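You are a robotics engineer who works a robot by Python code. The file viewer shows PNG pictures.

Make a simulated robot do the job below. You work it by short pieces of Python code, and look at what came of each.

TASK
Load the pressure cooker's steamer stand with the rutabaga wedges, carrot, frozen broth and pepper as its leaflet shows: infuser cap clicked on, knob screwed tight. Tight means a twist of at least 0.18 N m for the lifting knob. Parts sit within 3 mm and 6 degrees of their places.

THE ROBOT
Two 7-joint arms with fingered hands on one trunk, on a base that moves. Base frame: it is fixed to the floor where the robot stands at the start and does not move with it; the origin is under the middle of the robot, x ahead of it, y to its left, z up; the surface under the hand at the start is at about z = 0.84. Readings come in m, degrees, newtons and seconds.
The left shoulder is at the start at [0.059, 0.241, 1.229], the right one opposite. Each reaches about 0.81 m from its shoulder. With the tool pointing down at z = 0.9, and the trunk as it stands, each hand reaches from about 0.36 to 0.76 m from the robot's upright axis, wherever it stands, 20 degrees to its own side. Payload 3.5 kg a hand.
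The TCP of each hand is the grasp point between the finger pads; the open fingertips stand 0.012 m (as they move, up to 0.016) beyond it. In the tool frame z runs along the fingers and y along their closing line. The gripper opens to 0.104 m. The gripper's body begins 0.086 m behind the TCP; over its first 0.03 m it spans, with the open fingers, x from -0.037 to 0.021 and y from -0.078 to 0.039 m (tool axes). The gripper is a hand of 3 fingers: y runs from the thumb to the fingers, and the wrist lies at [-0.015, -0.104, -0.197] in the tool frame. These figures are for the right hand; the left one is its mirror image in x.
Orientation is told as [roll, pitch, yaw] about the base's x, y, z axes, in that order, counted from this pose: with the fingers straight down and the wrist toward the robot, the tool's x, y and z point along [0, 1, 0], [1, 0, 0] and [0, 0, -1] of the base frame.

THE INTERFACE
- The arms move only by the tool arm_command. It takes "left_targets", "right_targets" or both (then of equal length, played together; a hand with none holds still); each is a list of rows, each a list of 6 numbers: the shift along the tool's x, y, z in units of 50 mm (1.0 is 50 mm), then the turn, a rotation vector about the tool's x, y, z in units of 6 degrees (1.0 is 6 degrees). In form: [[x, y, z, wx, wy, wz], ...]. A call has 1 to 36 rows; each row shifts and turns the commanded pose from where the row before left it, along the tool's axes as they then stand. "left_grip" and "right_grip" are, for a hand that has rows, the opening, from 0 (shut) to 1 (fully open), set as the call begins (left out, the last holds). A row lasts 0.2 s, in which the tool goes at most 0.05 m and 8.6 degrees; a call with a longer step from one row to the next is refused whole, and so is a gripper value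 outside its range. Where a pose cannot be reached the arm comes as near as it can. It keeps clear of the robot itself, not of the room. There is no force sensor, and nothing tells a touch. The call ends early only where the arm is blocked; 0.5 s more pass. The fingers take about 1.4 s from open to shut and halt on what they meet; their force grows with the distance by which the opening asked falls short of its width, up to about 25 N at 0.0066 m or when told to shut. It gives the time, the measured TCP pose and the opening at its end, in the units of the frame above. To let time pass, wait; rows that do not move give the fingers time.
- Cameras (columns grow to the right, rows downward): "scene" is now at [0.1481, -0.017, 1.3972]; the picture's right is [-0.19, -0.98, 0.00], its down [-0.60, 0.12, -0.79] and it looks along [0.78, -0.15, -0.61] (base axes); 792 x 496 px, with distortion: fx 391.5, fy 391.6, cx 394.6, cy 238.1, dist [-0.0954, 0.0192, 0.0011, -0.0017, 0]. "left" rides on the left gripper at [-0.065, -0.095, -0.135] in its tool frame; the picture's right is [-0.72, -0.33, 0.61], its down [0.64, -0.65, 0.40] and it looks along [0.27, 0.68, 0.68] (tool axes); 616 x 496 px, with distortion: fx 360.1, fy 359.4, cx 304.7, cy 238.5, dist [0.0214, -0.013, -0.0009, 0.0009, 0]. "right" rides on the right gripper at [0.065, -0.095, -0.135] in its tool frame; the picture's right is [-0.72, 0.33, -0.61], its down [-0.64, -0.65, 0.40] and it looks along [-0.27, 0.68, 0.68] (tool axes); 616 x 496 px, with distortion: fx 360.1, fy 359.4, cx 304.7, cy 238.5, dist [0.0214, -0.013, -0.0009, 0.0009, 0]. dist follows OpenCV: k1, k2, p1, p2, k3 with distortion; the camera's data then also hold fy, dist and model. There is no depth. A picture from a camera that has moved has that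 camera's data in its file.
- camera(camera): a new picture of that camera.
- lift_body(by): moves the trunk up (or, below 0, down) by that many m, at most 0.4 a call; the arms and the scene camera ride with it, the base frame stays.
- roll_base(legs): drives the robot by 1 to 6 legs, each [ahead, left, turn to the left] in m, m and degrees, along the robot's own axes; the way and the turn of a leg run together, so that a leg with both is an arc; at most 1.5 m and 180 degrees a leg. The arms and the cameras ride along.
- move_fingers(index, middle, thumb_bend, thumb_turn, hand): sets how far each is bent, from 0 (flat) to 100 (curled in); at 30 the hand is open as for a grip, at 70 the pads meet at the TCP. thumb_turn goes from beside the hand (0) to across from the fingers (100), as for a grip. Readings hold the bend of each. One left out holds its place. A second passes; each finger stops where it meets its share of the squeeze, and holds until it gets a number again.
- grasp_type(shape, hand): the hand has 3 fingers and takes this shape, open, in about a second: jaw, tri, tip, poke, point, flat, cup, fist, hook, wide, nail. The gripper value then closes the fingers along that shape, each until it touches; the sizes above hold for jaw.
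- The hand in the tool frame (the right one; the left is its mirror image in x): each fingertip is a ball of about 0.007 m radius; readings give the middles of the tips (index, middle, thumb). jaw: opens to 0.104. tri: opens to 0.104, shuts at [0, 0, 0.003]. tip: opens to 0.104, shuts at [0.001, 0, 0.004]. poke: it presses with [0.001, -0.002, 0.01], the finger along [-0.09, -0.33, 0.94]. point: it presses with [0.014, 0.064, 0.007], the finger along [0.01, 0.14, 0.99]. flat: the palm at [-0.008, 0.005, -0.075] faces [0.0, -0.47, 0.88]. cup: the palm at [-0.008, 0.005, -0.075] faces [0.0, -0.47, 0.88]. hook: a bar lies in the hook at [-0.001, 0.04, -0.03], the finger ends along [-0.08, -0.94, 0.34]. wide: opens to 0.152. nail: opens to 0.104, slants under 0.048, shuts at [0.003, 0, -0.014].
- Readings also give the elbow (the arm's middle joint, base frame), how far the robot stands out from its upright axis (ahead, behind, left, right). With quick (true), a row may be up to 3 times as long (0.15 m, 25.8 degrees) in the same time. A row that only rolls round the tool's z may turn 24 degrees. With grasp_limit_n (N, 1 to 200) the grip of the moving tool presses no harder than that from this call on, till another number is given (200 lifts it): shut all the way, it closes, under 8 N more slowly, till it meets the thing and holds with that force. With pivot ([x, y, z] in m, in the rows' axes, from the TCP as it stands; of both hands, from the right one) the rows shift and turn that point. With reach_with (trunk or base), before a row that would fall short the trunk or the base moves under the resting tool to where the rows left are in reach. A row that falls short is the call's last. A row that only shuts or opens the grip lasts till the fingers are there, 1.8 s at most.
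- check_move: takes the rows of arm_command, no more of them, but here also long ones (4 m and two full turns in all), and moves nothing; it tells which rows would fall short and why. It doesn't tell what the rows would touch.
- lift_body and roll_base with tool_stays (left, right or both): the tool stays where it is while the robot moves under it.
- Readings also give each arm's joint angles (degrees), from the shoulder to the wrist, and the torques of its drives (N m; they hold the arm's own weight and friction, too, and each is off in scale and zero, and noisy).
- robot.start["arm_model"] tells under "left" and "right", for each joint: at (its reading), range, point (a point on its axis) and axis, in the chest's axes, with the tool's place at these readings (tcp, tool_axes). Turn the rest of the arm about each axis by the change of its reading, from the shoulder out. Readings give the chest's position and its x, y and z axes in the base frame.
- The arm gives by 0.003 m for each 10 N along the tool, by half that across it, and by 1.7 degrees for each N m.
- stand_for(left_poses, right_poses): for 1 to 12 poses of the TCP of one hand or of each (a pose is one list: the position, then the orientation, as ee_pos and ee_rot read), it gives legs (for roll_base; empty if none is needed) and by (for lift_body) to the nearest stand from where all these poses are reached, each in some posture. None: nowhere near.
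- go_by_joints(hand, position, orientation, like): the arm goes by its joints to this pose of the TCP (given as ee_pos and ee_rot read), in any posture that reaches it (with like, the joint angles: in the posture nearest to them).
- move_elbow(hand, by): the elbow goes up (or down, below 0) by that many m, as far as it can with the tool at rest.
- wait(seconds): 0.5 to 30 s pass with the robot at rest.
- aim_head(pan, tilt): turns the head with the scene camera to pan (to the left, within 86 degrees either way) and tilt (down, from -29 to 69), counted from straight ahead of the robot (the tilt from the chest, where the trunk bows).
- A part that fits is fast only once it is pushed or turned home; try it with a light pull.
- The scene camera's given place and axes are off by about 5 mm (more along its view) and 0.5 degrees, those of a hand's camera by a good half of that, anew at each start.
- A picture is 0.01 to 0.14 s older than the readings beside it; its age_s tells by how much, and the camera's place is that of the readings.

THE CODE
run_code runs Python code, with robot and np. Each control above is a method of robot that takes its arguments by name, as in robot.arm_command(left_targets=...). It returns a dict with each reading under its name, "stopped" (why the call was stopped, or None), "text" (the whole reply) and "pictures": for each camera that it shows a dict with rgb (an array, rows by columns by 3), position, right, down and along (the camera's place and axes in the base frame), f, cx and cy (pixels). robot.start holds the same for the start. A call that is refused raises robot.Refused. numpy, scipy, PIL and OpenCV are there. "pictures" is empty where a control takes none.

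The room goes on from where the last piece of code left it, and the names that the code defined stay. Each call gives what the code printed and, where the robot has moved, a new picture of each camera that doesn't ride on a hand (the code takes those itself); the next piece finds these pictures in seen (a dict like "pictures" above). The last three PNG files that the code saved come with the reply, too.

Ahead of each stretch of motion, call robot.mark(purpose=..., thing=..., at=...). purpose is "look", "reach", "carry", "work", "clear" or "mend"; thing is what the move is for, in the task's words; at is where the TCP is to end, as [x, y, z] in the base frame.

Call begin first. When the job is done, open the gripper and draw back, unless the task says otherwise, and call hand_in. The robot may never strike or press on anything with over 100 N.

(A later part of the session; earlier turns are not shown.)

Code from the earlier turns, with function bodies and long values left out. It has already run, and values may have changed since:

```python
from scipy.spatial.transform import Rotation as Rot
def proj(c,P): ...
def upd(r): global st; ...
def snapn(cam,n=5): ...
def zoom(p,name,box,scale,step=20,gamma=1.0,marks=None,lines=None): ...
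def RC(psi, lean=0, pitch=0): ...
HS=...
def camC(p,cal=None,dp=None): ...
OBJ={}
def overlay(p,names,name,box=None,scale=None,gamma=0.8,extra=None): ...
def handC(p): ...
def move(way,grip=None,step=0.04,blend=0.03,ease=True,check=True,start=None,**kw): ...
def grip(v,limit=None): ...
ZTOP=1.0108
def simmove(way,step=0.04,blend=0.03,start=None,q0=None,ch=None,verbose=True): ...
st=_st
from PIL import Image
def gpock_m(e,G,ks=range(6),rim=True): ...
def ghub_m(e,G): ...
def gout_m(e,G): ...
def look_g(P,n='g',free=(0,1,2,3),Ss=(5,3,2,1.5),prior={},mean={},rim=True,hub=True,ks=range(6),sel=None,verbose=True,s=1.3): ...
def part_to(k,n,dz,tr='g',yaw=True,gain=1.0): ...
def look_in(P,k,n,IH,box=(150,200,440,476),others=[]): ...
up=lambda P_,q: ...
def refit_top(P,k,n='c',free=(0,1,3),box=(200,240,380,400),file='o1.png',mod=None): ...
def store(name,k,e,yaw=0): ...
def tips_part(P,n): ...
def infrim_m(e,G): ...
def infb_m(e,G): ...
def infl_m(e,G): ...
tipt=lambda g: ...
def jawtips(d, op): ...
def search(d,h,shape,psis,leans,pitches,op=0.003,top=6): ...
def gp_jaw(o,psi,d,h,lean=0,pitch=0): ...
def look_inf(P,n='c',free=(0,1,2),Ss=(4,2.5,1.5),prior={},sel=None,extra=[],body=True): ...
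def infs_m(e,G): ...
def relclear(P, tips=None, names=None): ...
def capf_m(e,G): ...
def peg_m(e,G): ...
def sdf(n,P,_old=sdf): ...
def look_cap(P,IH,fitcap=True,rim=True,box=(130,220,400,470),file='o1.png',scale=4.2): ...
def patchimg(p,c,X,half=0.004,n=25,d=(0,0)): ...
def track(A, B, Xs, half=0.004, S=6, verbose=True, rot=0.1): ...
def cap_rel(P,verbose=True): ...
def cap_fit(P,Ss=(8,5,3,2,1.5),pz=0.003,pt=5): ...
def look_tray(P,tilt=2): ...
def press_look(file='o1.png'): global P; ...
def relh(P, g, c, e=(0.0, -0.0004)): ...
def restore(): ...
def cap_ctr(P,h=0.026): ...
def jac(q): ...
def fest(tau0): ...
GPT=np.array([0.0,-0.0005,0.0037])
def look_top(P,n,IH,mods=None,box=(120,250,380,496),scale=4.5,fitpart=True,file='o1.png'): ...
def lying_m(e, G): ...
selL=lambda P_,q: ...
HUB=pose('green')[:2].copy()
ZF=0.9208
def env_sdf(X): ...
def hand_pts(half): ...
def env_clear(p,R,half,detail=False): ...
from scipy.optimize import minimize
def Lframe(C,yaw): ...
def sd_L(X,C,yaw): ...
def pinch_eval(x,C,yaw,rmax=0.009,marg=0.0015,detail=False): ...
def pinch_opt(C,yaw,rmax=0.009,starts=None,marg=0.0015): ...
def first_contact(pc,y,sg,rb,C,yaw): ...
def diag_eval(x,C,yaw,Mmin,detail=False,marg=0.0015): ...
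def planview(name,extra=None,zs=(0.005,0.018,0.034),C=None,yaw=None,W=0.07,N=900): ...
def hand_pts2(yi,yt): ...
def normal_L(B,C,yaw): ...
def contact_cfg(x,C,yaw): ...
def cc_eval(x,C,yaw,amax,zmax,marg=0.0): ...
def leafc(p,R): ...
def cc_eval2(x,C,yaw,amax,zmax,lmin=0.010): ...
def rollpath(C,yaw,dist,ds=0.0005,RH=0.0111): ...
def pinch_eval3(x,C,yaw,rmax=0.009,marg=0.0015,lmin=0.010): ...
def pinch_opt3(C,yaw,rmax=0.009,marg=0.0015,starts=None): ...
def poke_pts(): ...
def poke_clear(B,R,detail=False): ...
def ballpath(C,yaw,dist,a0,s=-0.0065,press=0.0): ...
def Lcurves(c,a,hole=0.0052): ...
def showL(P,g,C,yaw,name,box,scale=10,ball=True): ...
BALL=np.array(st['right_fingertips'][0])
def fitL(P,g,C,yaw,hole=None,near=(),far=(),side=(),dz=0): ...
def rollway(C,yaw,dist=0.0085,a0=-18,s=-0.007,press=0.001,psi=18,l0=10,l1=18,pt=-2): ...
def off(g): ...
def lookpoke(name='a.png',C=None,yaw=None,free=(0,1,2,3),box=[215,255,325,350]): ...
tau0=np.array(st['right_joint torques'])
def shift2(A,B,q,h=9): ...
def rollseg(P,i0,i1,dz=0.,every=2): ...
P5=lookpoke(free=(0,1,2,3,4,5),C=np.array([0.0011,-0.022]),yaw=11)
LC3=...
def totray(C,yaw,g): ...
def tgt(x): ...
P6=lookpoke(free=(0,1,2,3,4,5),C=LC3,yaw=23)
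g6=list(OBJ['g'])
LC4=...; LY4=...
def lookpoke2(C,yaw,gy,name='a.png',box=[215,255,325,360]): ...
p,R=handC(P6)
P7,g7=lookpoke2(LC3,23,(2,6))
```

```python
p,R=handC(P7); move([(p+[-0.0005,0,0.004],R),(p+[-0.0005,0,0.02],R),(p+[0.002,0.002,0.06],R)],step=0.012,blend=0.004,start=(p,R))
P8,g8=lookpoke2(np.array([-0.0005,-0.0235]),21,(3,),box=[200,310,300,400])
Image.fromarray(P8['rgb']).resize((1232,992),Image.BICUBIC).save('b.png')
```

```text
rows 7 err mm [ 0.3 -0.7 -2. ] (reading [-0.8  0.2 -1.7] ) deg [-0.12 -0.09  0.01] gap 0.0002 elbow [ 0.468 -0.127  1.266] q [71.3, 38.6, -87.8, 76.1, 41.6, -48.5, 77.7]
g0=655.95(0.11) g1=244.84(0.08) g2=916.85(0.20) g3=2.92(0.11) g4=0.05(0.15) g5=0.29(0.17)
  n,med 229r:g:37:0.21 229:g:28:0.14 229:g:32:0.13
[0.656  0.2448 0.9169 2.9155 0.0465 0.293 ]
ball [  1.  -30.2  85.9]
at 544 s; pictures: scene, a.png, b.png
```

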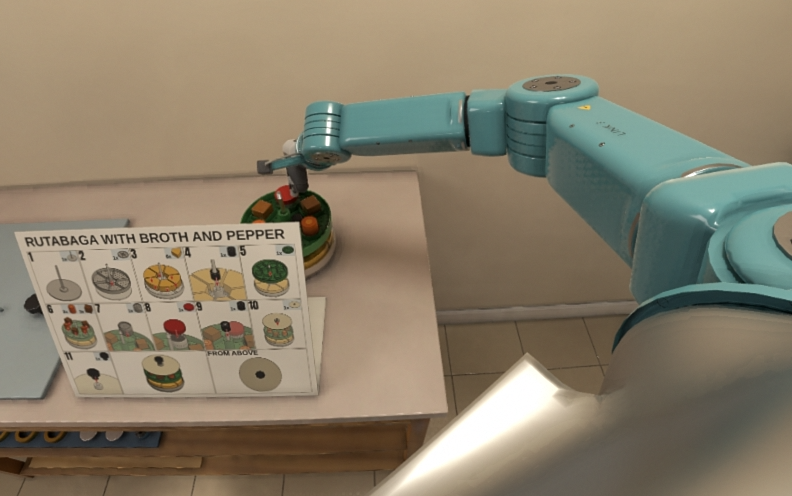

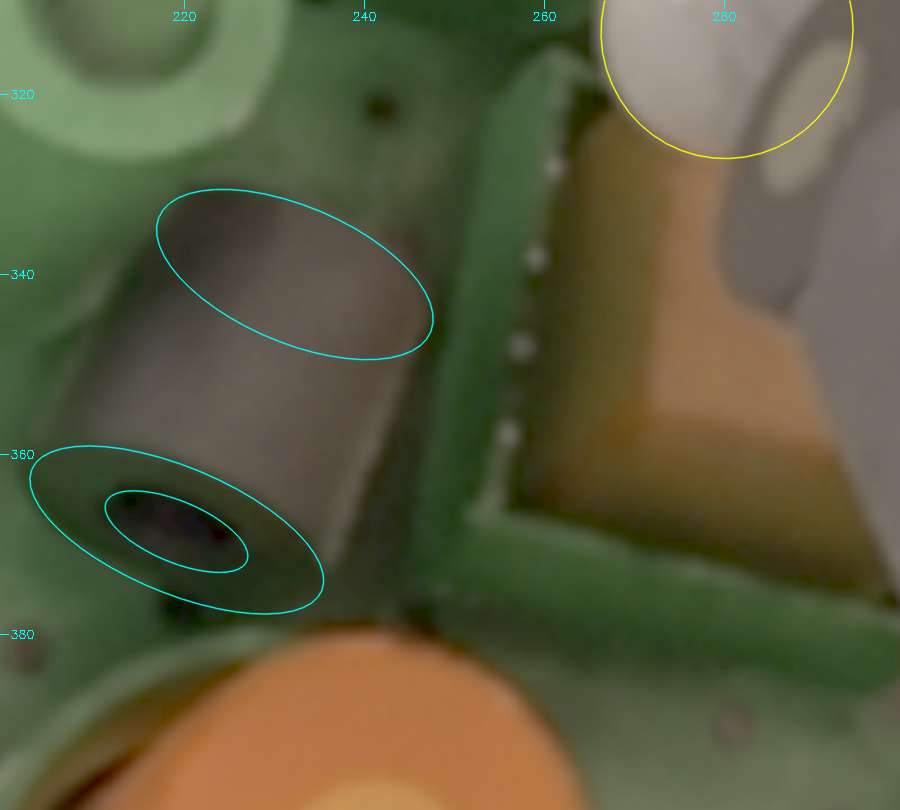

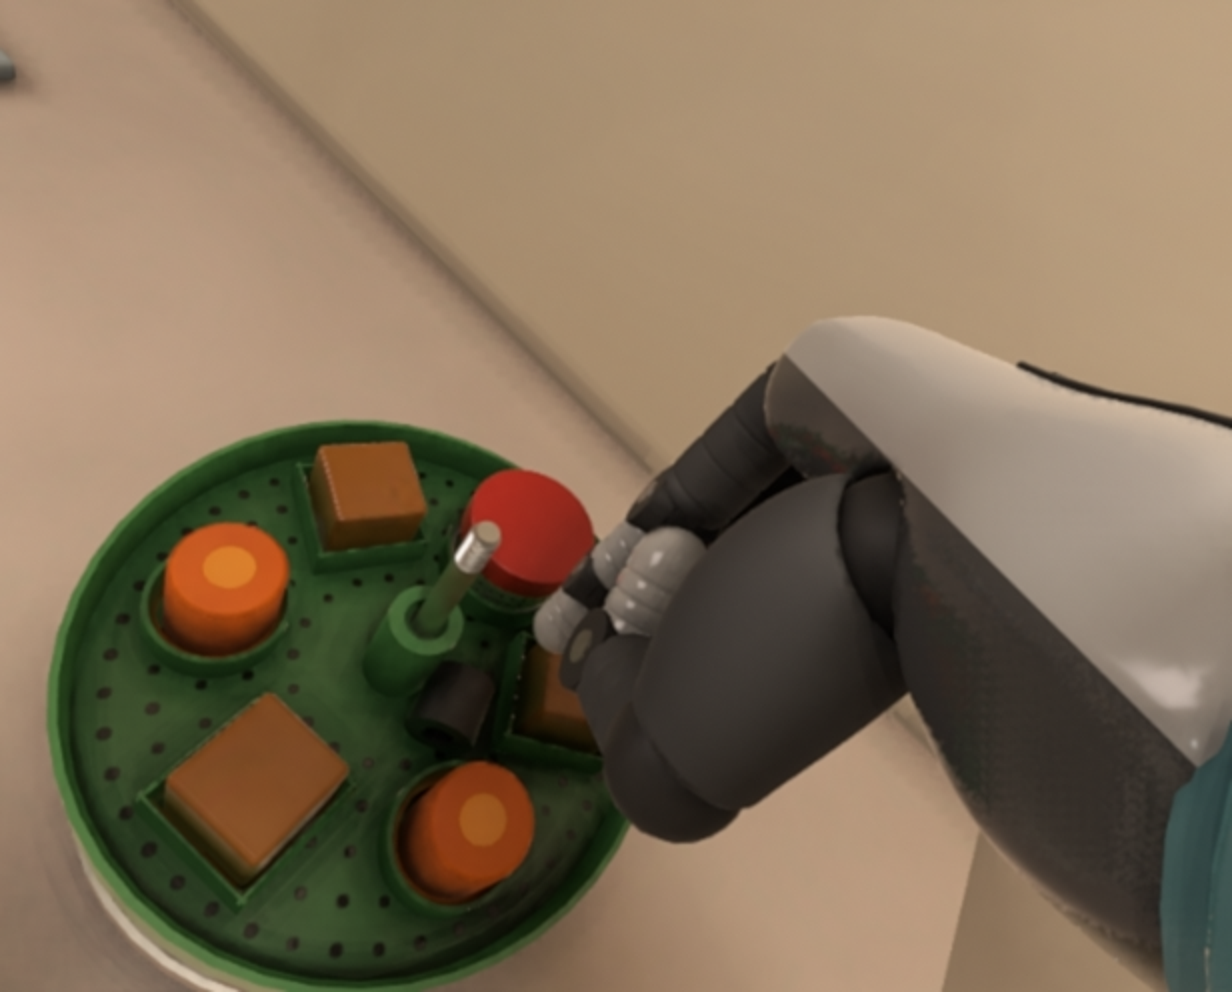

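```python
LC5,LY5=fitL(P8,g8,np.array([-0.0005,-0.0235]),21,hole=np.array([219.3,368.3]),near=[(210,359.3),(222,361.5),(233,369)],far=[(225,330.6),(237,333.5),(245,339)],side=[(213,339),(205.5,355),(244,355),(237,371)])
Ct,Yt=totray(LC5,LY5,g8); print(Ct,Yt)
def toworld(p,R,g):
    Rz=Rot.from_euler('z',g[3]-8.5,degrees=True).as_matrix(); return np.array(g[:3])+[0,0,0.003]+Rz@(p-np.r_[HUB,ZF]),Rz@R
def tomodel(p,R,g):
    Rz=Rot.from_euler('z',8.5-g[3],degrees=True).as_matrix(); return np.r_[HUB,ZF]+Rz@(p-np.array(g[:3])-[0,0,0.003]),Rz@R
def pinch_pose(x,C,yaw):
    R=RC(*x[:3]); c,a=Lframe(C,yaw); return c+np.array(x[3:6])*1e-3-R@GPT,R
gN=[0.655,0.2448,0.9178,g8[3]]
def pe4(x,C,yaw,rmax,marg,lmin=0.009):
    return pinch_eval(x,C,yaw,rmax,marg)+0.5*max(0,(lmin-leafc(*toworld(*pinch_pose(x,C,yaw),gN)))*1000)
XS={}
for rmax in(0.0093,0.0085):
    out=[]
    for x0 in([11,2,2,-2,2,6,13],[14,8,2,-2,3,5,12],[8,8,3,-2,1,5,13]):
        x0=np.array(x0,float); sim=np.vstack([x0]+[x0+np.eye(7)[i]*s for i,s in enumerate((5,6,3,1.5,1.5,1.5,1))])
        r=minimize(pe4,x0,args=(Ct,Yt,rmax,0.0012),method='Nelder-Mead',options=dict(initial_simplex=sim,maxfev=700)); out.append((r.fun,r.x))
    for f,x in sorted(out,key=lambda z:z[0])[:2]: print('%.1f'%-f,x.round(1),pinch_eval(x,Ct,Yt,rmax,0.0012,True),round(1000*leafc(*toworld(*pinch_pose(x,Ct,Yt),gN))))
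    XS[rmax]=min(out,key=lambda z:z[0])[1]
x=XS[0.0093]; p_,R_=pinch_pose(x,Ct,Yt); S_,lab=hand_pts(x[6]*1e-3); X=p_+S_[:,:3]@R_.T; planview('b.png',extra=np.c_[X,S_[:,3]][X[:,2]<ZF+0.042],C=Ct,yaw=Yt)
```

```text
L [ -0.4 -23.2  22.3] res [-0.1 -0.1  0.2 -0.3  0.3  0.3 -0.1 -0.4  0.7  0.6  0.9  0.2]
[ 0.0019 -0.0231] 27.915937811444103
1.7 [ 8.2  4.7  2.2 -1.5  1.4  4.1 13.1] (np.float64(1.7), np.float64(1.6), array([5.5, 9.3]), [(1.7, 'index', 'cap'), (1.7, 'thumb', 'k2'), (1.7, 'thumb', 'walls'), (2.0, 'index', 'c3')]) 9
1.7 [ 8.1  5.   2.3 -1.5  1.4  4.  13.3] (np.float64(1.7), np.float64(1.8), array([5.5, 9.3]), [(1.7, 'index', 'c3'), (1.7, 'index', 'cap'), (1.7, 'thumb', 'k2'), (1.7, 'thumb', 'walls')]) 9
1.2 [ 7.1  2.5  2.6 -1.3  0.8  2.8 12.7] (np.float64(1.2), np.float64(1.2), array([5.8, 8.5]), [(1.2, 'index', 'c3'), (1.2, 'thumb', 'walls'), (1.4, 'index', 'cap'), (1.9, 'thumb', 'k2')]) 10
1.2 [ 8.   4.3  2.3 -1.   1.1  2.9 13. ] (np.float64(1.2), np.float64(1.2), array([5.3, 8.5]), [(1.2, 'index', 'c3'), (1.2, 'thumb', 'k2'), (1.2, 'thumb', 'walls'), (1.4, 'index', 'cap')]) 9
at 544 s; pictures: b.png
```

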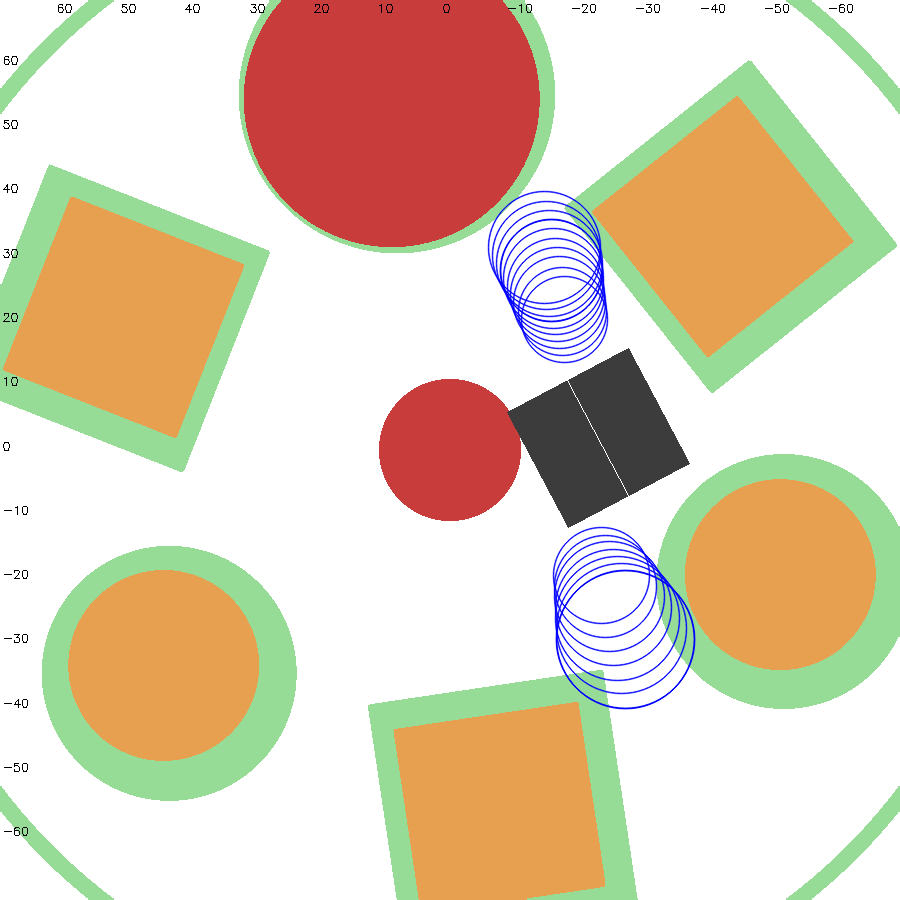

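```python
XG=XS[0.0093].copy(); pW,RW_=toworld(*pinch_pose(XG,Ct,Yt),g8)
way=[(pW+[0,-0.001,0.055],RW_),(pW+[0,0,0.034],RW_)]
s=simmove(way,step=0.006,blend=0.01,start=handC(P8)); s2=simmove([(pW,RW_)],start=way[-1],q0=s['q'])
print([round(env_clear(*tomodel(p,R,g8),0.052 if i<3 else 0.0131),1) for i,(p,R) in enumerate(s['poses'])])
upd(robot.grasp_type(shape='tip',hand='right')); print(st['right_fingertips'],st['right_finger_gap'])
move(way,grip=0.252,step=0.006,blend=0.01,check=False)
print(st['right_fingertips'],st['right_finger_gap'])
def lookpinch(C,yaw,gy,name='a.png',box=[215,265,335,385],scale=8):
    P=snapn('right',4)
    OBJ['g']=[0.6548,0.245,0.9178,float(gy),0.,0.]; look_g(P,'g',free=(0,1,2,3,4,5),prior={('g',4):1,('g',5):1,('g',3):6},Ss=(8,5,3,2,1.5)); g=list(OBJ['g'])
    p,R=handC(P); pm,Rm=tomodel(p,R,g); pg,Rg=pinch_pose(XG,Ct,Yt); print('tips',st['right_fingertips'],'gap',st['right_finger_gap']); print('off from grip (tray frame) mm',((pm+Rm@GPT-pg-Rg@GPT)*1000).round(1),'deg',np.degrees(Rot.from_matrix(Rm@Rg.T).as_rotvec()).round(1))
    cam=camC(P); c=np.r_[np.array(g[:2])+C,g[2]+0.0137]; a=np.array([np.cos(np.radians(yaw)),np.sin(np.radians(yaw)),0]); L=[proj(cam,x) for x in Lcurves(c,a)]
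    for i,rb in((0,0.0068),(2,0.0075)):
        B=p+R@np.array(st['right_fingertips'][i]); d=B-cam['position']; d/=np.linalg.norm(d); e1=np.cross(d,[0,0,1]); e1/=np.linalg.norm(e1); e2=np.cross(d,e1); t=np.linspace(0,2*np.pi,50)[:,None]
        L.append((proj(cam,B+rb*(np.cos(t)*e1+np.sin(t)*e2)),(255,255,0)))
    zoom(P,name,box,scale,gamma=0.55,lines=L); return P,g
P9,g9=lookpinch(LC5,LY5,3,box=[200,250,350,400],scale=7)
```

```text
sim q [ 71.  26. -89.  62.  41. -62.  86.] err 0.0000 margin 48 (j2) leaf 0.029 wall 0.183 q2max 38 dq 1 elb [ 0.46 -0.06  1.26]
sim q [ 68.  23. -90.  55.  39. -57.  86.] err 0.0001 margin 45 (j2) leaf 0.009 wall 0.184 q2max 25 dq 3 elb [ 0.45 -0.05  1.24]
[np.float64(43.8), np.float64(43.1), np.float64(42.0), np.float64(20.7), np.float64(20.4), np.float64(20.2), np.float64(20.0), np.float64(19.7), np.float64(19.5), np.float64(19.3), np.float64(19.0), np.float64(18.8), np.float64(18.5), np.float64(18.3), np.float64(18.0), np.float64(17.8), np.float64(17.5), np.float64(17.3), np.float64(17.1), np.float64(16.8), np.float64(16.6), np.float64(14.1), np.float64(12.4)]
[[0.0001, 0.0555, 0.0026], [-0.0094, -0.0037, -0.0475], [0.0008, -0.0558, 0.0025]] 0.0944
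rows 22 err mm [-0.   0.9  1.6] (reading [-0.1  2.2  0.7] ) deg [0.39 0.12 0.22] gap 0.0275 elbow [ 0.455 -0.057  1.255] q [70.5, 25.5, -87.7, 61.4, 40.7, -61.9, 85.1]
[[0.0001, 0.0202, 0.0041], [-0.0094, -0.0037, -0.0475], [0.0, -0.0209, 0.0026]] 0.0275
g0=655.12(0.10) g1=244.96(0.06) g2=916.87(0.14) g3=3.21(0.10) g4=0.18(0.13) g5=0.10(0.16)
  n,med 230r:g:29:0.25 230:g:26:0.18 230:g:32:0.08
tips [[0.0001, 0.0202, 0.0041], [-0.0094, -0.0037, -0.0475], [0.0, -0.0209, 0.0026]] gap 0.0275
off from grip (tray frame) mm [ 0.6  0.9 35.6] deg [ 0.4  0.2 -0.1]
at 550 s; pictures: scene, a.png
```

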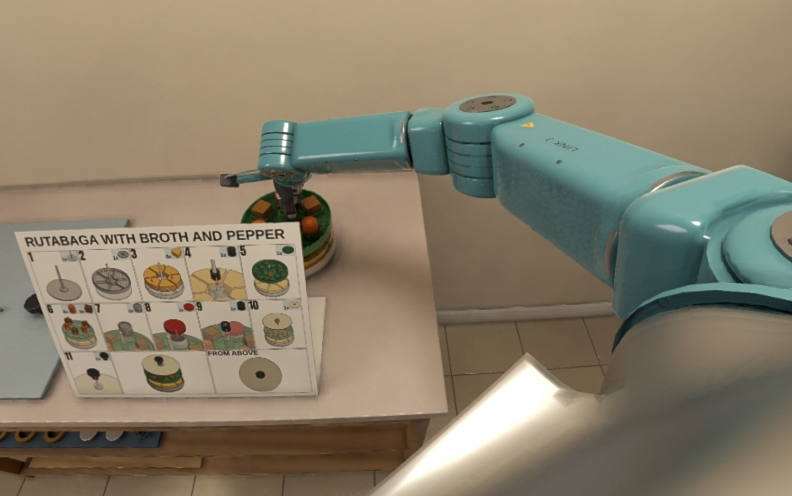

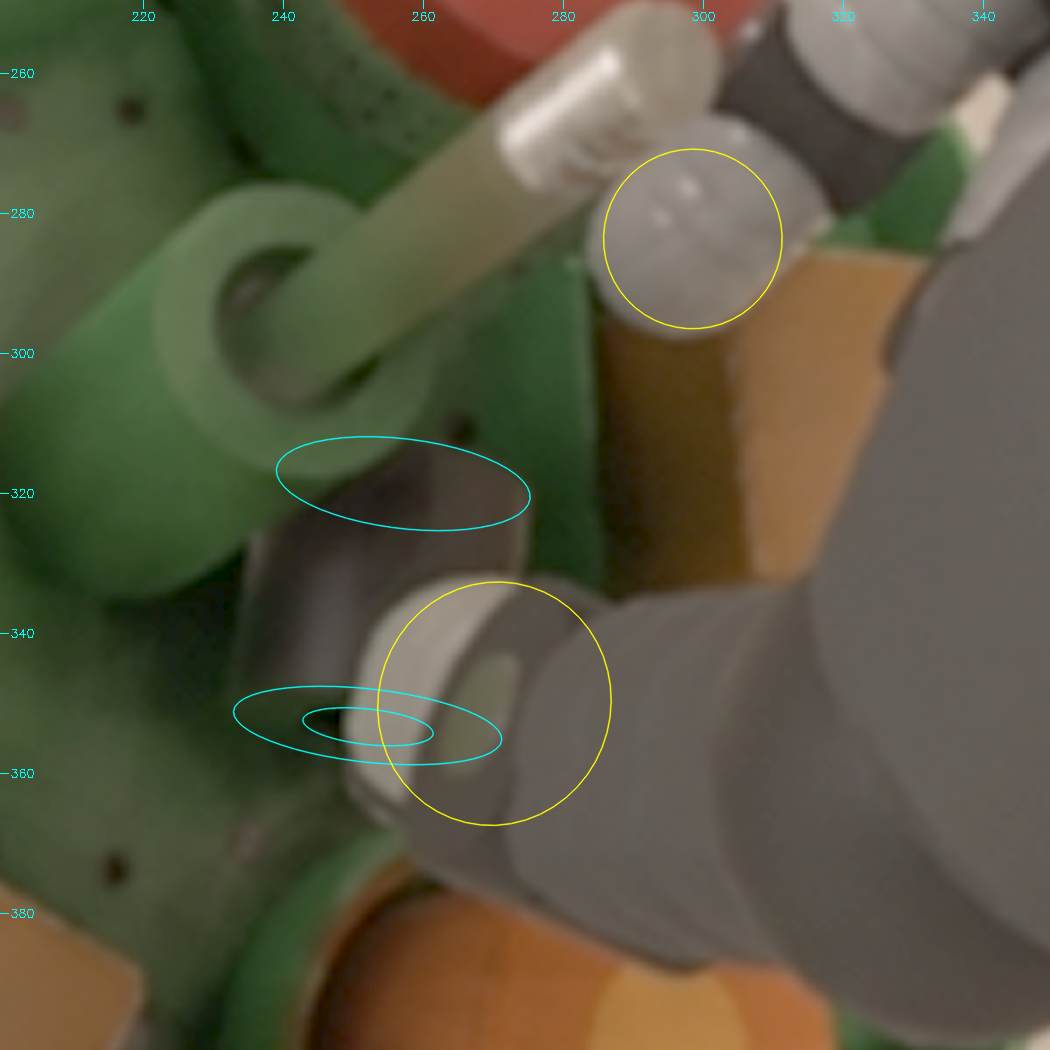

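```python
XG=XS[0.0093].copy(); XG[0]=6.9; XG[4]+=0.5; XG[5]=5.0; XG[6]=13.4; print(pinch_eval(XG,Ct,Yt,0.0093,0.0012,True))
pW,RW_=toworld(*pinch_pose(XG,Ct,Yt),g9); print(leafc(pW,RW_))
move([(pW+[0,0,0.022],RW_),(pW+[0,0,0.011],RW_)],step=0.008,blend=0.004,start=handC(P9),check=False)
P10,g10=lookpinch(LC5,LY5,3,box=[200,250,350,400],scale=7)
```

```text
(np.float64(1.7), np.float64(1.7), array([ 6.1, 10.6]), [(1.7, 'index', 'c3'), (1.8, 'index', 'cap'), (2.9, 'thumb', 'k2'), (2.9, 'thumb', 'walls')])
0.008698576759005275
rows 4 err mm [-0.9 -0.8 -0.1] (reading [0.4 1.4 0.4] ) deg [ 0.02 -0.26 -0.02] gap 0.0275 elbow [ 0.449 -0.048  1.245] q [68.8, 23.1, -89.7, 57.0, 39.4, -59.2, 87.4]
g0=654.24(0.09) g1=244.83(0.05) g2=917.71(0.12) g3=3.11(0.09) g4=0.10(0.12) g5=0.07(0.15)
  n,med 231r:g:29:0.20 231:g:25:0.21 231:g:31:0.10
tips [[0.0001, 0.0202, 0.0041], [-0.0094, -0.0037, -0.0475], [0.0, -0.0209, 0.0026]] gap 0.0275
off from grip (tray frame) mm [ 0.1 -0.6 10.1] deg [ 0.  -0.3  0.1]
at 552 s; pictures: scene, a.png
```

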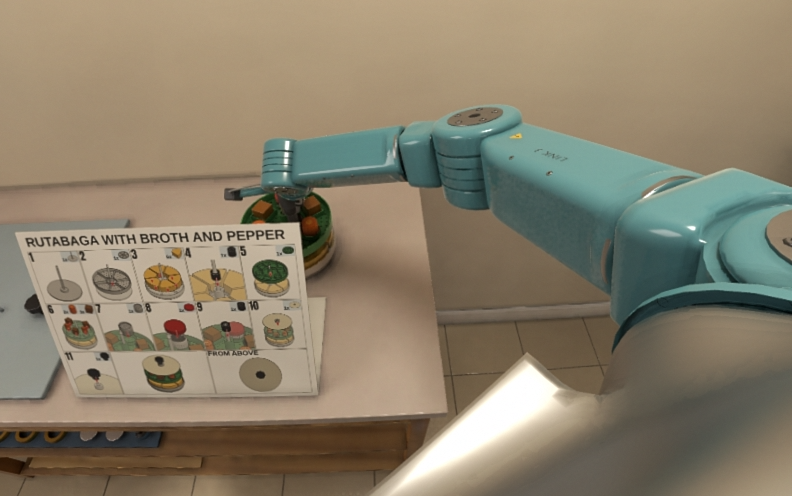

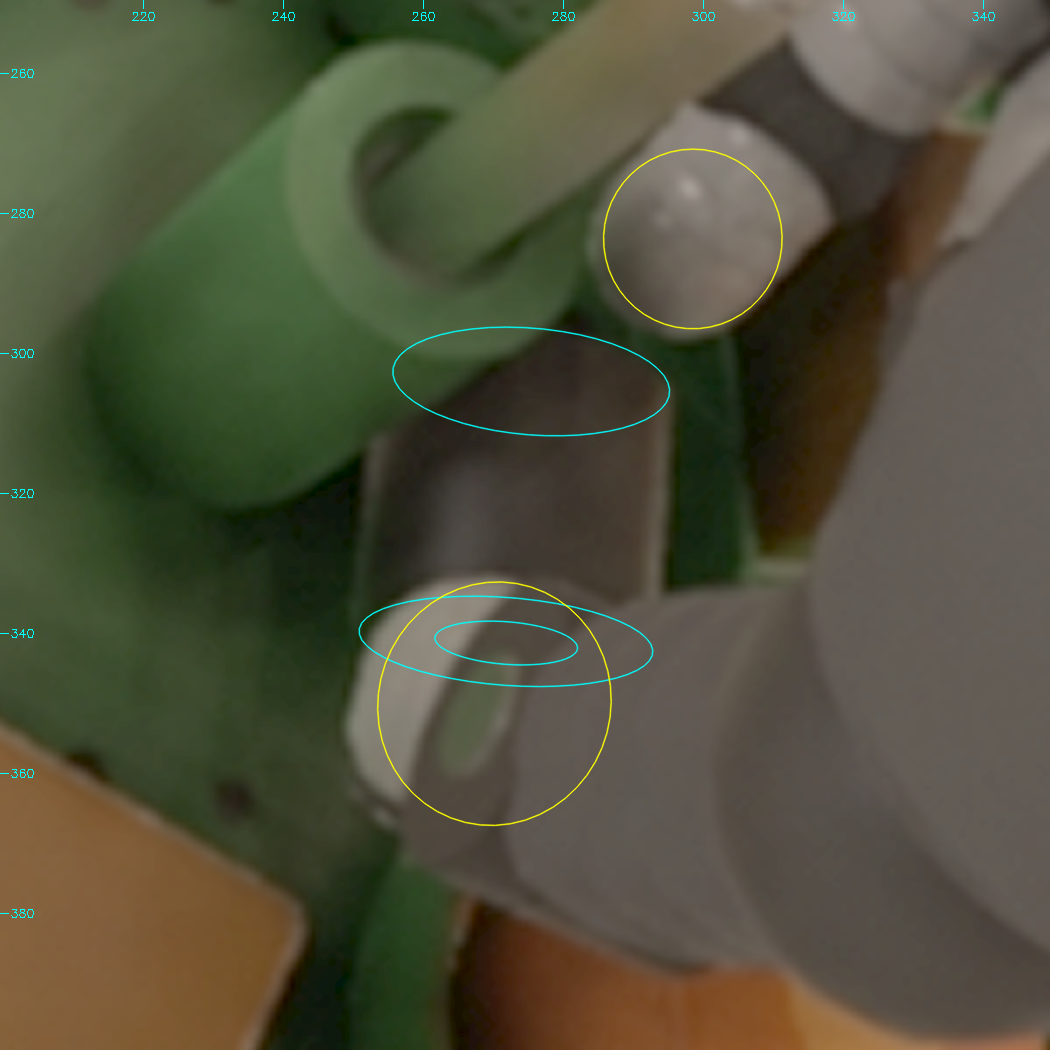

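```python
p,R=handC(P10); move([(p+[0,0.0003,-0.010],R)],step=0.004,start=(p,R),check=False)
P11,g11=lookpinch(LC5,LY5,3,box=[200,250,350,400],scale=7)
```

```text
rows 4 err mm [-1.1  1.2 -0.4] (reading [ 0.1  2.1 -1.1] ) deg [0.06 0.01 0.06] gap 0.0275 elbow [ 0.442 -0.045  1.24 ] q [67.8, 22.0, -89.7, 54.8, 39.0, -57.9, 87.3]
g0=653.58(0.08) g1=245.56(0.05) g2=917.26(0.10) g3=3.22(0.09) g4=0.14(0.11) g5=-0.05(0.13)
  n,med 232r:g:31:0.21 232:g:25:0.14 232:g:28:0.12
tips [[0.0001, 0.0202, 0.0041], [-0.0094, -0.0037, -0.0475], [0.0, -0.0209, 0.0026]] gap 0.0275
off from grip (tray frame) mm [-0.4  0.1  0.1] deg [ 0.1 -0.2  0. ]
at 553 s; pictures: scene, a.png
```

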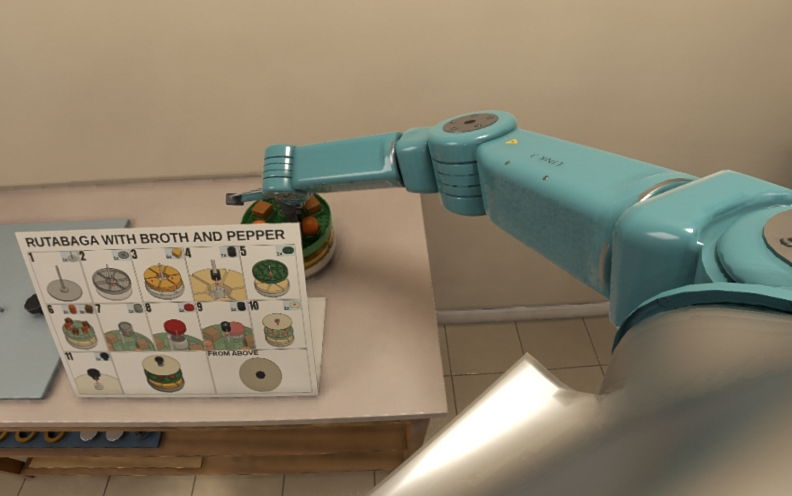

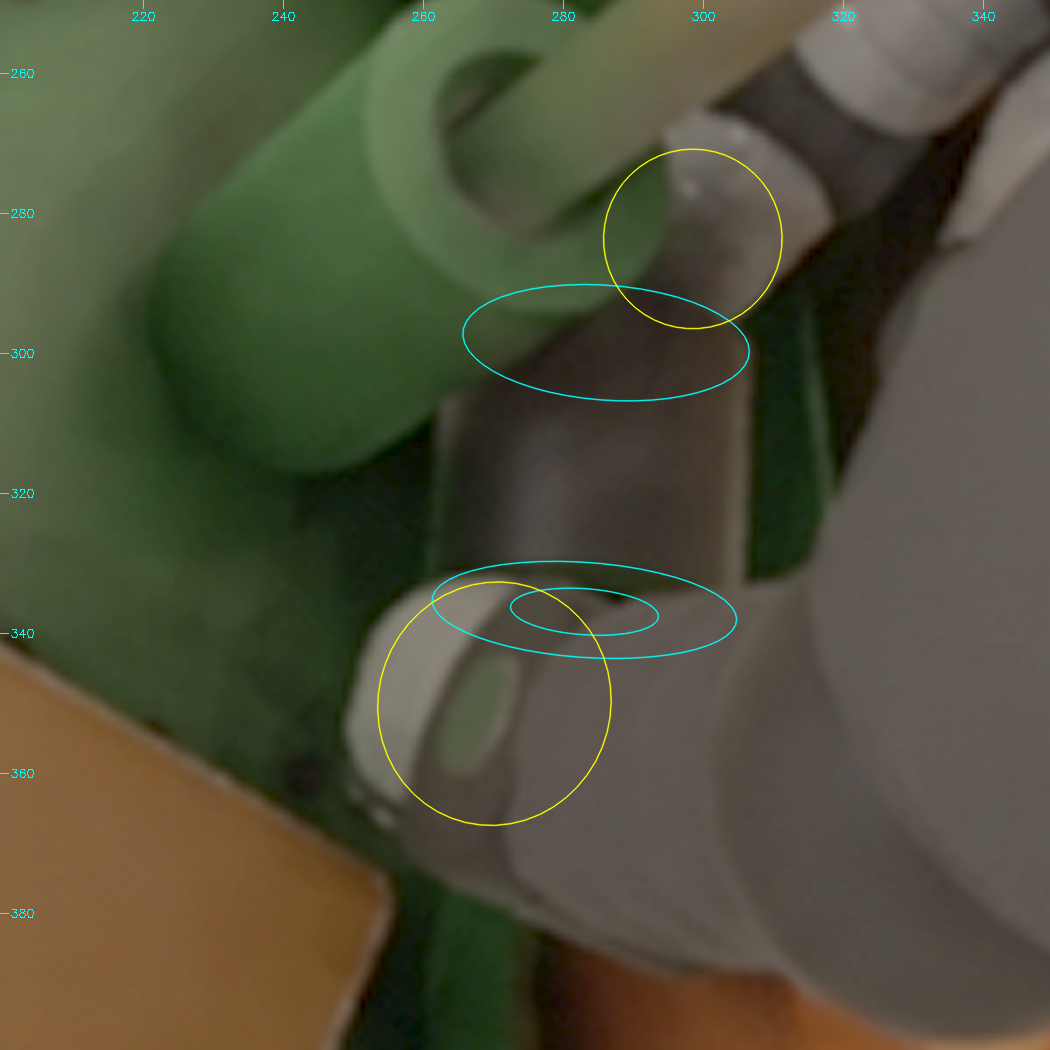

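```python
grip(0,5)
P12,g12=lookpinch(LC5,LY5,3,box=[200,250,350,400],scale=7)
```

```text
gap 0.0189 bend [64.0, 94.0, 62.0, 100.0] tips [[0.0006, 0.0146, 0.0036], [-0.0093, -0.0045, -0.0489], [-0.0009, -0.018, 0.0019]]
g0=653.65(0.09) g1=245.49(0.05) g2=917.27(0.10) g3=3.47(0.12) g4=0.17(0.12) g5=-0.04(0.13)
  n,med 233r:g:26:0.18 233:g:25:0.12 233:g:25:0.14
tips [[0.0006, 0.0146, 0.0036], [-0.0093, -0.0045, -0.0489], [-0.0009, -0.018, 0.0019]] gap 0.0189
off from grip (tray frame) mm [-0.6  0.4  0.3] deg [ 0.1 -0.3 -0.2]
at 554 s; pictures: scene, a.png
```

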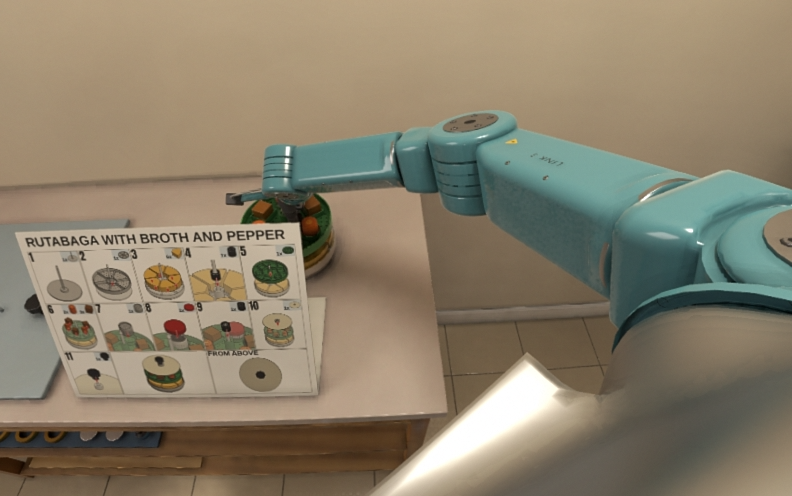

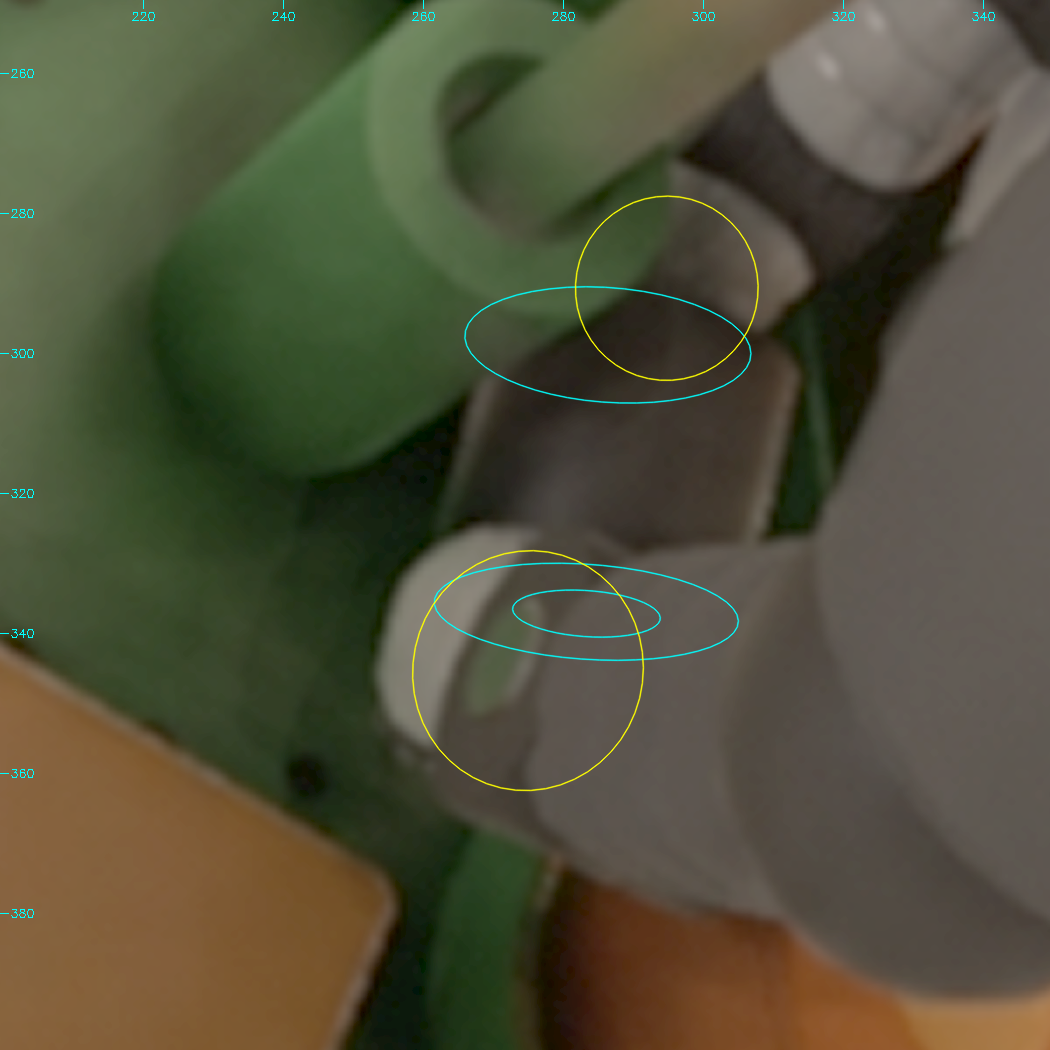

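```python
LC6,LY6=fitL(P12,g12,np.array([0.0,-0.024]),13,far=[(308,297),(313,301.5)],side=[(268,305),(262.5,322),(313.8,304),(309.5,325)])
def standc(p,R):
    P_=np.array([p+R@np.array(c) for c,r in HS[:-1]]); r=np.array([r for c,r in HS[:-1]]); rr=np.linalg.norm(P_[:,:2]-HUB,axis=1)
    d=np.hypot(np.maximum(rr-0.092,0),np.maximum(P_[:,2]-0.96,0)); d2=np.hypot(rr,np.maximum(P_[:,2]-ZTOP,0))-0.004
    return round((np.minimum(d,d2)-r).min(),3),round((P_[:,2]-r-0.8417).min(),3)
p0,R0=handC(P12)
def plan_re(xy,psi1,l2=-45,psi3=20,lean1=5,verbose=True):
    R1=RC(psi1,lean1,0); c=np.r_[xy,0.8417+0.011]; p1=c+[0,0,0.005]-R1@GPT
    w1=[(p0+[0,0,0.06],R0),(np.r_[p0[:2]+[0,-0.07],p0[2]+0.07],RC(-2,8,2)),(p1+[0,0,0.11],R1),(p1,R1)]
    s1=simmove(w1,step=0.02,start=(p0,R0),verbose=verbose)
    R2=RC(psi1+90,l2,0); p2=c-R2@GPT
    w2=[(p1+[0,0,0.04],R1),(p2+[0,0,0.04],R2),(p2,R2)]; s2=simmove(w2,step=0.02,start=(p1,R1),q0=s1['q'],verbose=verbose)
    R3=RC(psi3,l2+90,0); p3=np.r_[HUB,ZTOP+0.02]-R3@GPT
    w3=[(p2+[0,0,0.06],R2),(np.r_[p2[:2]+[0.02,0],1.03],RC(psi3+10,l2+80,0)),(p3+[0,0,0.015],R3),(p3-[0,0,0.062],R3)]; s3=simmove(w3,step=0.02,start=(p2,R2),q0=s2['q'],verbose=verbose)
    print(xy,psi1,l2,psi3,[(round(s['err'],4),round(s['m']),s['j'],s['leaf'],round(s['q2']),round(s['dq'])) for s in(s1,s2,s3)],[min(standc(p,R) for p,R in s['poses']) for s in(s1,s2,s3)],standc(p2,R2)); return s1,s2,s3
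for xy,psi1,l2 in(((0.62,0.08),-15,-45),((0.62,0.07),-30,-45),((0.66,0.07),-15,-35),((0.66,0.07),0,-45)): plan_re(xy,psi1,l2)
```

```text
L [  1.3 -24.3   6.2] res [ 0.5 -0.8  1.6  0.4 -0.1  1.9]
sim q [ 56.  39. -93.  76.  24. -64. 116.] err 0.0001 margin 38 (j6) leaf 0.006 wall 0.186 q2max 47 dq 4 elb [ 0.44 -0.15  1.21]
sim q [  64.   41. -123.   82.  -19.  -47.   72.] err 0.0000 margin 23 (j3) leaf 0.020 wall 0.222 q2max 45 dq 4 elb [ 0.45 -0.15  1.23]
sim q [  74.   35. -115.   57.   41.    5.  112.] err 0.0001 margin 0 (j3) leaf 0.060 wall 0.176 q2max 60 dq 16 elb [ 0.47 -0.11  1.27]
(0.62, 0.08) -15 -45 20 [(np.float64(0.0001), 38, 6, np.float64(0.006), 48, 5), (np.float64(0.0), 24, 3, np.float64(0.02), 45, 4), (np.float64(0.0001), 0, 3, np.float64(0.06), 60, 16)] [(np.float64(-0.007), np.float64(0.112)), (np.float64(0.009), np.float64(0.066)), (np.float64(0.011), np.float64(0.093))] (np.float64(0.013), np.float64(0.017))
sim q [ 56.  36. -91.  72.  28. -73. 125.] err 0.0001 margin 28 (j6) leaf 0.006 wall 0.186 q2max 45 dq 4 elb [ 0.44 -0.13  1.2 ]
sim q [  65.   36. -125.   80.   -5.  -59.   74.] err 0.0000 margin 22 (j3) leaf 0.014 wall 0.225 q2max 40 dq 4 elb [ 0.45 -0.12  1.23]
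sim q [  73.   35. -112.   57.   30.    5.  121.] err 0.0022 margin 0 (j3) leaf 0.060 wall 0.176 q2max 62 dq 29 elb [ 0.47 -0.11  1.26]
(0.62, 0.07) -30 -45 20 [(np.float64(0.0001), 29, 6, np.float64(0.006), 45, 5), (np.float64(0.0), 22, 3, np.float64(0.014), 40, 4), (np.float64(0.0022), 1, 3, np.float64(0.06), 62, 30)] [(np.float64(-0.007), np.float64(0.112)), (np.float64(0.014), np.float64(0.017)), (np.float64(0.014), np.float64(0.017))] (np.float64(0.014), np.float64(0.017))
sim q [ 57.  38. -92.  66.  28. -58. 110.] err 0.0001 margin 43 (j6) leaf 0.006 wall 0.182 q2max 47 dq 4 elb [ 0.44 -0.14  1.21]
sim q [  62.   45. -113.   72.  -13.  -25.   67.] err 0.0001 margin 30 (j3) leaf 0.058 wall 0.182 q2max 49 dq 4 elb [ 0.45 -0.17  1.23]
sim q [  72.   33. -120.   49.   57.   20.  106.] err 0.0001 margin 0 (j3) leaf 0.074 wall 0.154 q2max 54 dq 5 elb [ 0.46 -0.1   1.25]
(0.66, 0.07) -15 -35 20 [(np.float64(0.0001), 44, 6, np.float64(0.006), 47, 5), (np.float64(0.0001), 31, 3, np.float64(0.058), 49, 4), (np.float64(0.0001), 0, 3, np.float64(0.074), 55, 6)] [(np.float64(-0.007), np.float64(0.112)), (np.float64(0.012), np.float64(0.022)), (np.float64(0.009), np.float64(0.127))] (np.float64(0.012), np.float64(0.022))
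sim q [ 56.  42. -92.  69.  26. -47.  99.] err 0.0001 margin 45 (j2) leaf 0.006 wall 0.180 q2max 51 dq 4 elb [ 0.44 -0.16  1.22]
sim q [  53.   48. -103.   71.  -46.  -21.   75.] err 0.0001 margin 37 (j3) leaf 0.065 wall 0.180 q2max 52 dq 5 elb [ 0.44 -0.2   1.21]
sim q [  73.   35. -113.   57.   34.    5.  118.] err 0.0001 margin 0 (j3) leaf 0.060 wall 0.158 q2max 57 dq 5 elb [ 0.47 -0.11  1.26]
(0.66, 0.07) 0 -45 20 [(np.float64(0.0001), 45, 2, np.float64(0.006), 52, 5), (np.float64(0.0001), 38, 3, np.float64(0.065), 52, 6), (np.float64(0.0001), 0, 3, np.float64(0.06), 58, 6)] [(np.float64(-0.007), np.float64(0.112)), (np.float64(0.016), np.float64(0.064)), (np.float64(0.015), np.float64(0.133))] (np.float64(0.02), np.float64(0.017))
at 554 s; pictures: none, as the robot has not moved
```

```python
def plan_re2(xy,psi1,l2,psi3,mid,lean1=5,verbose=False):
    R1=RC(psi1,lean1,0); c=np.r_[xy,0.8417+0.011]; p1=c+[0,0,0.005]-R1@GPT
    key=(tuple(xy),psi1,l2)
    R2=RC(psi1+90,l2,0); p2=c-R2@GPT
    if key not in CACHE2:
        w1=[(p0+[0,0,0.06],R0),(np.r_[p0[:2]+[0,-0.07],p0[2]+0.07],RC(0,8,2)),(p1+[0,0,0.11],R1),(p1,R1)]
        s1=simmove(w1,step=0.02,start=(p0,R0),verbose=False)
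        w2=[(p1+[0,0,0.04],R1),(p2+[0,0,0.04],R2),(p2,R2)]; CACHE2[key]=s1,simmove(w2,step=0.02,start=(p1,R1),q0=s1['q'],verbose=False)
    s1,s2=CACHE2[key]
    R3=RC(psi3,l2+90,0); p3=np.r_[HUB,ZTOP+0.02]-R3@GPT
    w3=[(p2+[0,0,0.04],R2),(np.r_[p2[:2]+[0.0,0.03],1.02],RC(*mid)),(p3+[0,0,0.02],R3),(p3-[0,0,0.062],R3)]; s3=simmove(w3,step=0.02,start=(p2,R2),q0=s2['q'],verbose=False)
    print(xy,psi1,l2,psi3,mid,[(round(float(s['err']),4),round(s['m']),s['j'],float(s['leaf']),round(s['q2']),round(s['dq'])) for s in(s1,s2,s3)],float(min(standc(p,R) for p,R in s3['poses'])[0]),s3['q'].round(0)); return s1,s2,s3
CACHE2={}
for xy,psi1,l2 in(((0.65,0.07),0,-45),((0.65,0.07),-10,-50)):
    for psi3 in(0,12,25):
        for mid in((30,-5),(10,10)): plan_re2(xy,psi1,l2,psi3,mid)
```

```text
(0.65, 0.07) 0 -45 0 (30, -5) [(0.0001, 45, 2, 0.006, 52, 5), (0.0001, 36, 3, 0.058, 53, 5), (0.0001, 31, 3, 0.034, 54, 5)] 0.009 [ 57.  38. -83.  72.  10. -27. 131.]
(0.65, 0.07) 0 -45 0 (10, 10) [(0.0001, 45, 2, 0.006, 52, 5), (0.0001, 36, 3, 0.058, 53, 5), (0.0001, 35, 3, 0.034, 56, 5)] 0.011 [ 56.  38. -82.  72.  10. -28. 129.]
(0.65, 0.07) 0 -45 12 (30, -5) [(0.0001, 45, 2, 0.006, 52, 5), (0.0001, 36, 3, 0.058, 53, 5), (0.0001, 31, 3, 0.047, 54, 5)] 0.009 [ 61.  39. -87.  64.  35. -12. 102.]
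(0.65, 0.07) 0 -45 12 (10, 10) [(0.0001, 45, 2, 0.006, 52, 5), (0.0001, 36, 3, 0.058, 53, 5), (0.0001, 35, 3, 0.045, 56, 5)] 0.011 [ 60.  39. -87.  64.  36. -12. 102.]
(0.65, 0.07) 0 -45 25 (30, -5) [(0.0001, 45, 2, 0.006, 52, 5), (0.0001, 36, 3, 0.058, 53, 5), (0.0001, 31, 3, 0.047, 54, 8)] 0.009 [ 57.  34. -73.  50. 116. -20.   4.]
(0.65, 0.07) 0 -45 25 (10, 10) [(0.0001, 45, 2, 0.006, 52, 5), (0.0001, 36, 3, 0.058, 53, 5), (0.0, 35, 3, 0.045, 56, 15)] 0.011 [ 56.  34. -73.  50. 116. -20.   5.]
(0.65, 0.07) -10 -50 0 (30, -5) [(0.0, 45, 2, 0.006, 49, 5), (0.0001, 26, 3, 0.049, 47, 5), (0.0001, 26, 3, 0.026, 52, 5)] 0.005 [ 61.  38. -88.  72.  16. -32. 126.]
(0.65, 0.07) -10 -50 0 (10, 10) [(0.0, 45, 2, 0.006, 49, 5), (0.0001, 26, 3, 0.049, 47, 5), (0.0001, 26, 3, 0.026, 56, 5)] 0.008 [ 61.  38. -87.  72.  17. -32. 125.]
(0.65, 0.07) -10 -50 12 (30, -5) [(0.0, 45, 2, 0.006, 49, 5), (0.0001, 26, 3, 0.049, 47, 5), (0.0001, 26, 3, 0.042, 52, 5)] 0.005 [ 64.  38. -90.  66.  36. -17. 101.]
(0.65, 0.07) -10 -50 12 (10, 10) [(0.0, 45, 2, 0.006, 49, 5), (0.0001, 26, 3, 0.049, 47, 5), (0.0001, 26, 3, 0.037, 56, 5)] 0.008 [ 64.  38. -90.  66.  37. -17. 101.]
(0.65, 0.07) -10 -50 25 (30, -5) [(0.0, 45, 2, 0.006, 49, 5), (0.0001, 26, 3, 0.049, 47, 5), (0.0001, 26, 3, 0.042, 52, 7)] 0.005 [ 62.  35. -84.  54. 107. -17.  19.]
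(0.65, 0.07) -10 -50 25 (10, 10) [(0.0, 45, 2, 0.006, 49, 5), (0.0001, 26, 3, 0.049, 47, 5), (0.0001, 26, 3, 0.037, 56, 13)] 0.008 [ 62.  35. -84.  54. 106. -17.  19.]
at 554 s; pictures: none, as the robot has not moved
```

```python
p,R=handC(P12); move([(p+[0,0,0.012],R)],step=0.006,start=(p,R),check=False)
P13,g13=lookpinch(LC5,LY5,3,box=[200,250,350,400],scale=7)
```

```text
rows 4 err mm [ 0.8 -2.1  0.9] (reading [ 2.9 -0.9  0.1] ) deg [-0.09 -0.03 -0.13] gap 0.0158 elbow [ 0.448 -0.048  1.25 ] q [68.7, 23.4, -89.2, 57.7, 39.1, -59.8, 87.3]
g0=654.18(0.09) g1=245.03(0.05) g2=918.18(0.12) g3=3.15(0.09) g4=0.03(0.12) g5=-0.09(0.14)
  n,med 234r:g:26:0.24 234:g:25:0.14 234:g:30:0.10
tips [[0.0008, 0.0138, 0.0041], [-0.0087, -0.0034, -0.0573], [-0.0006, -0.0161, 0.0033]] gap 0.0158
off from grip (tray frame) mm [-0.1 -1.2 12.4] deg [ 0.1 -0.3 -0. ]
at 555 s; pictures: scene, a.png
```

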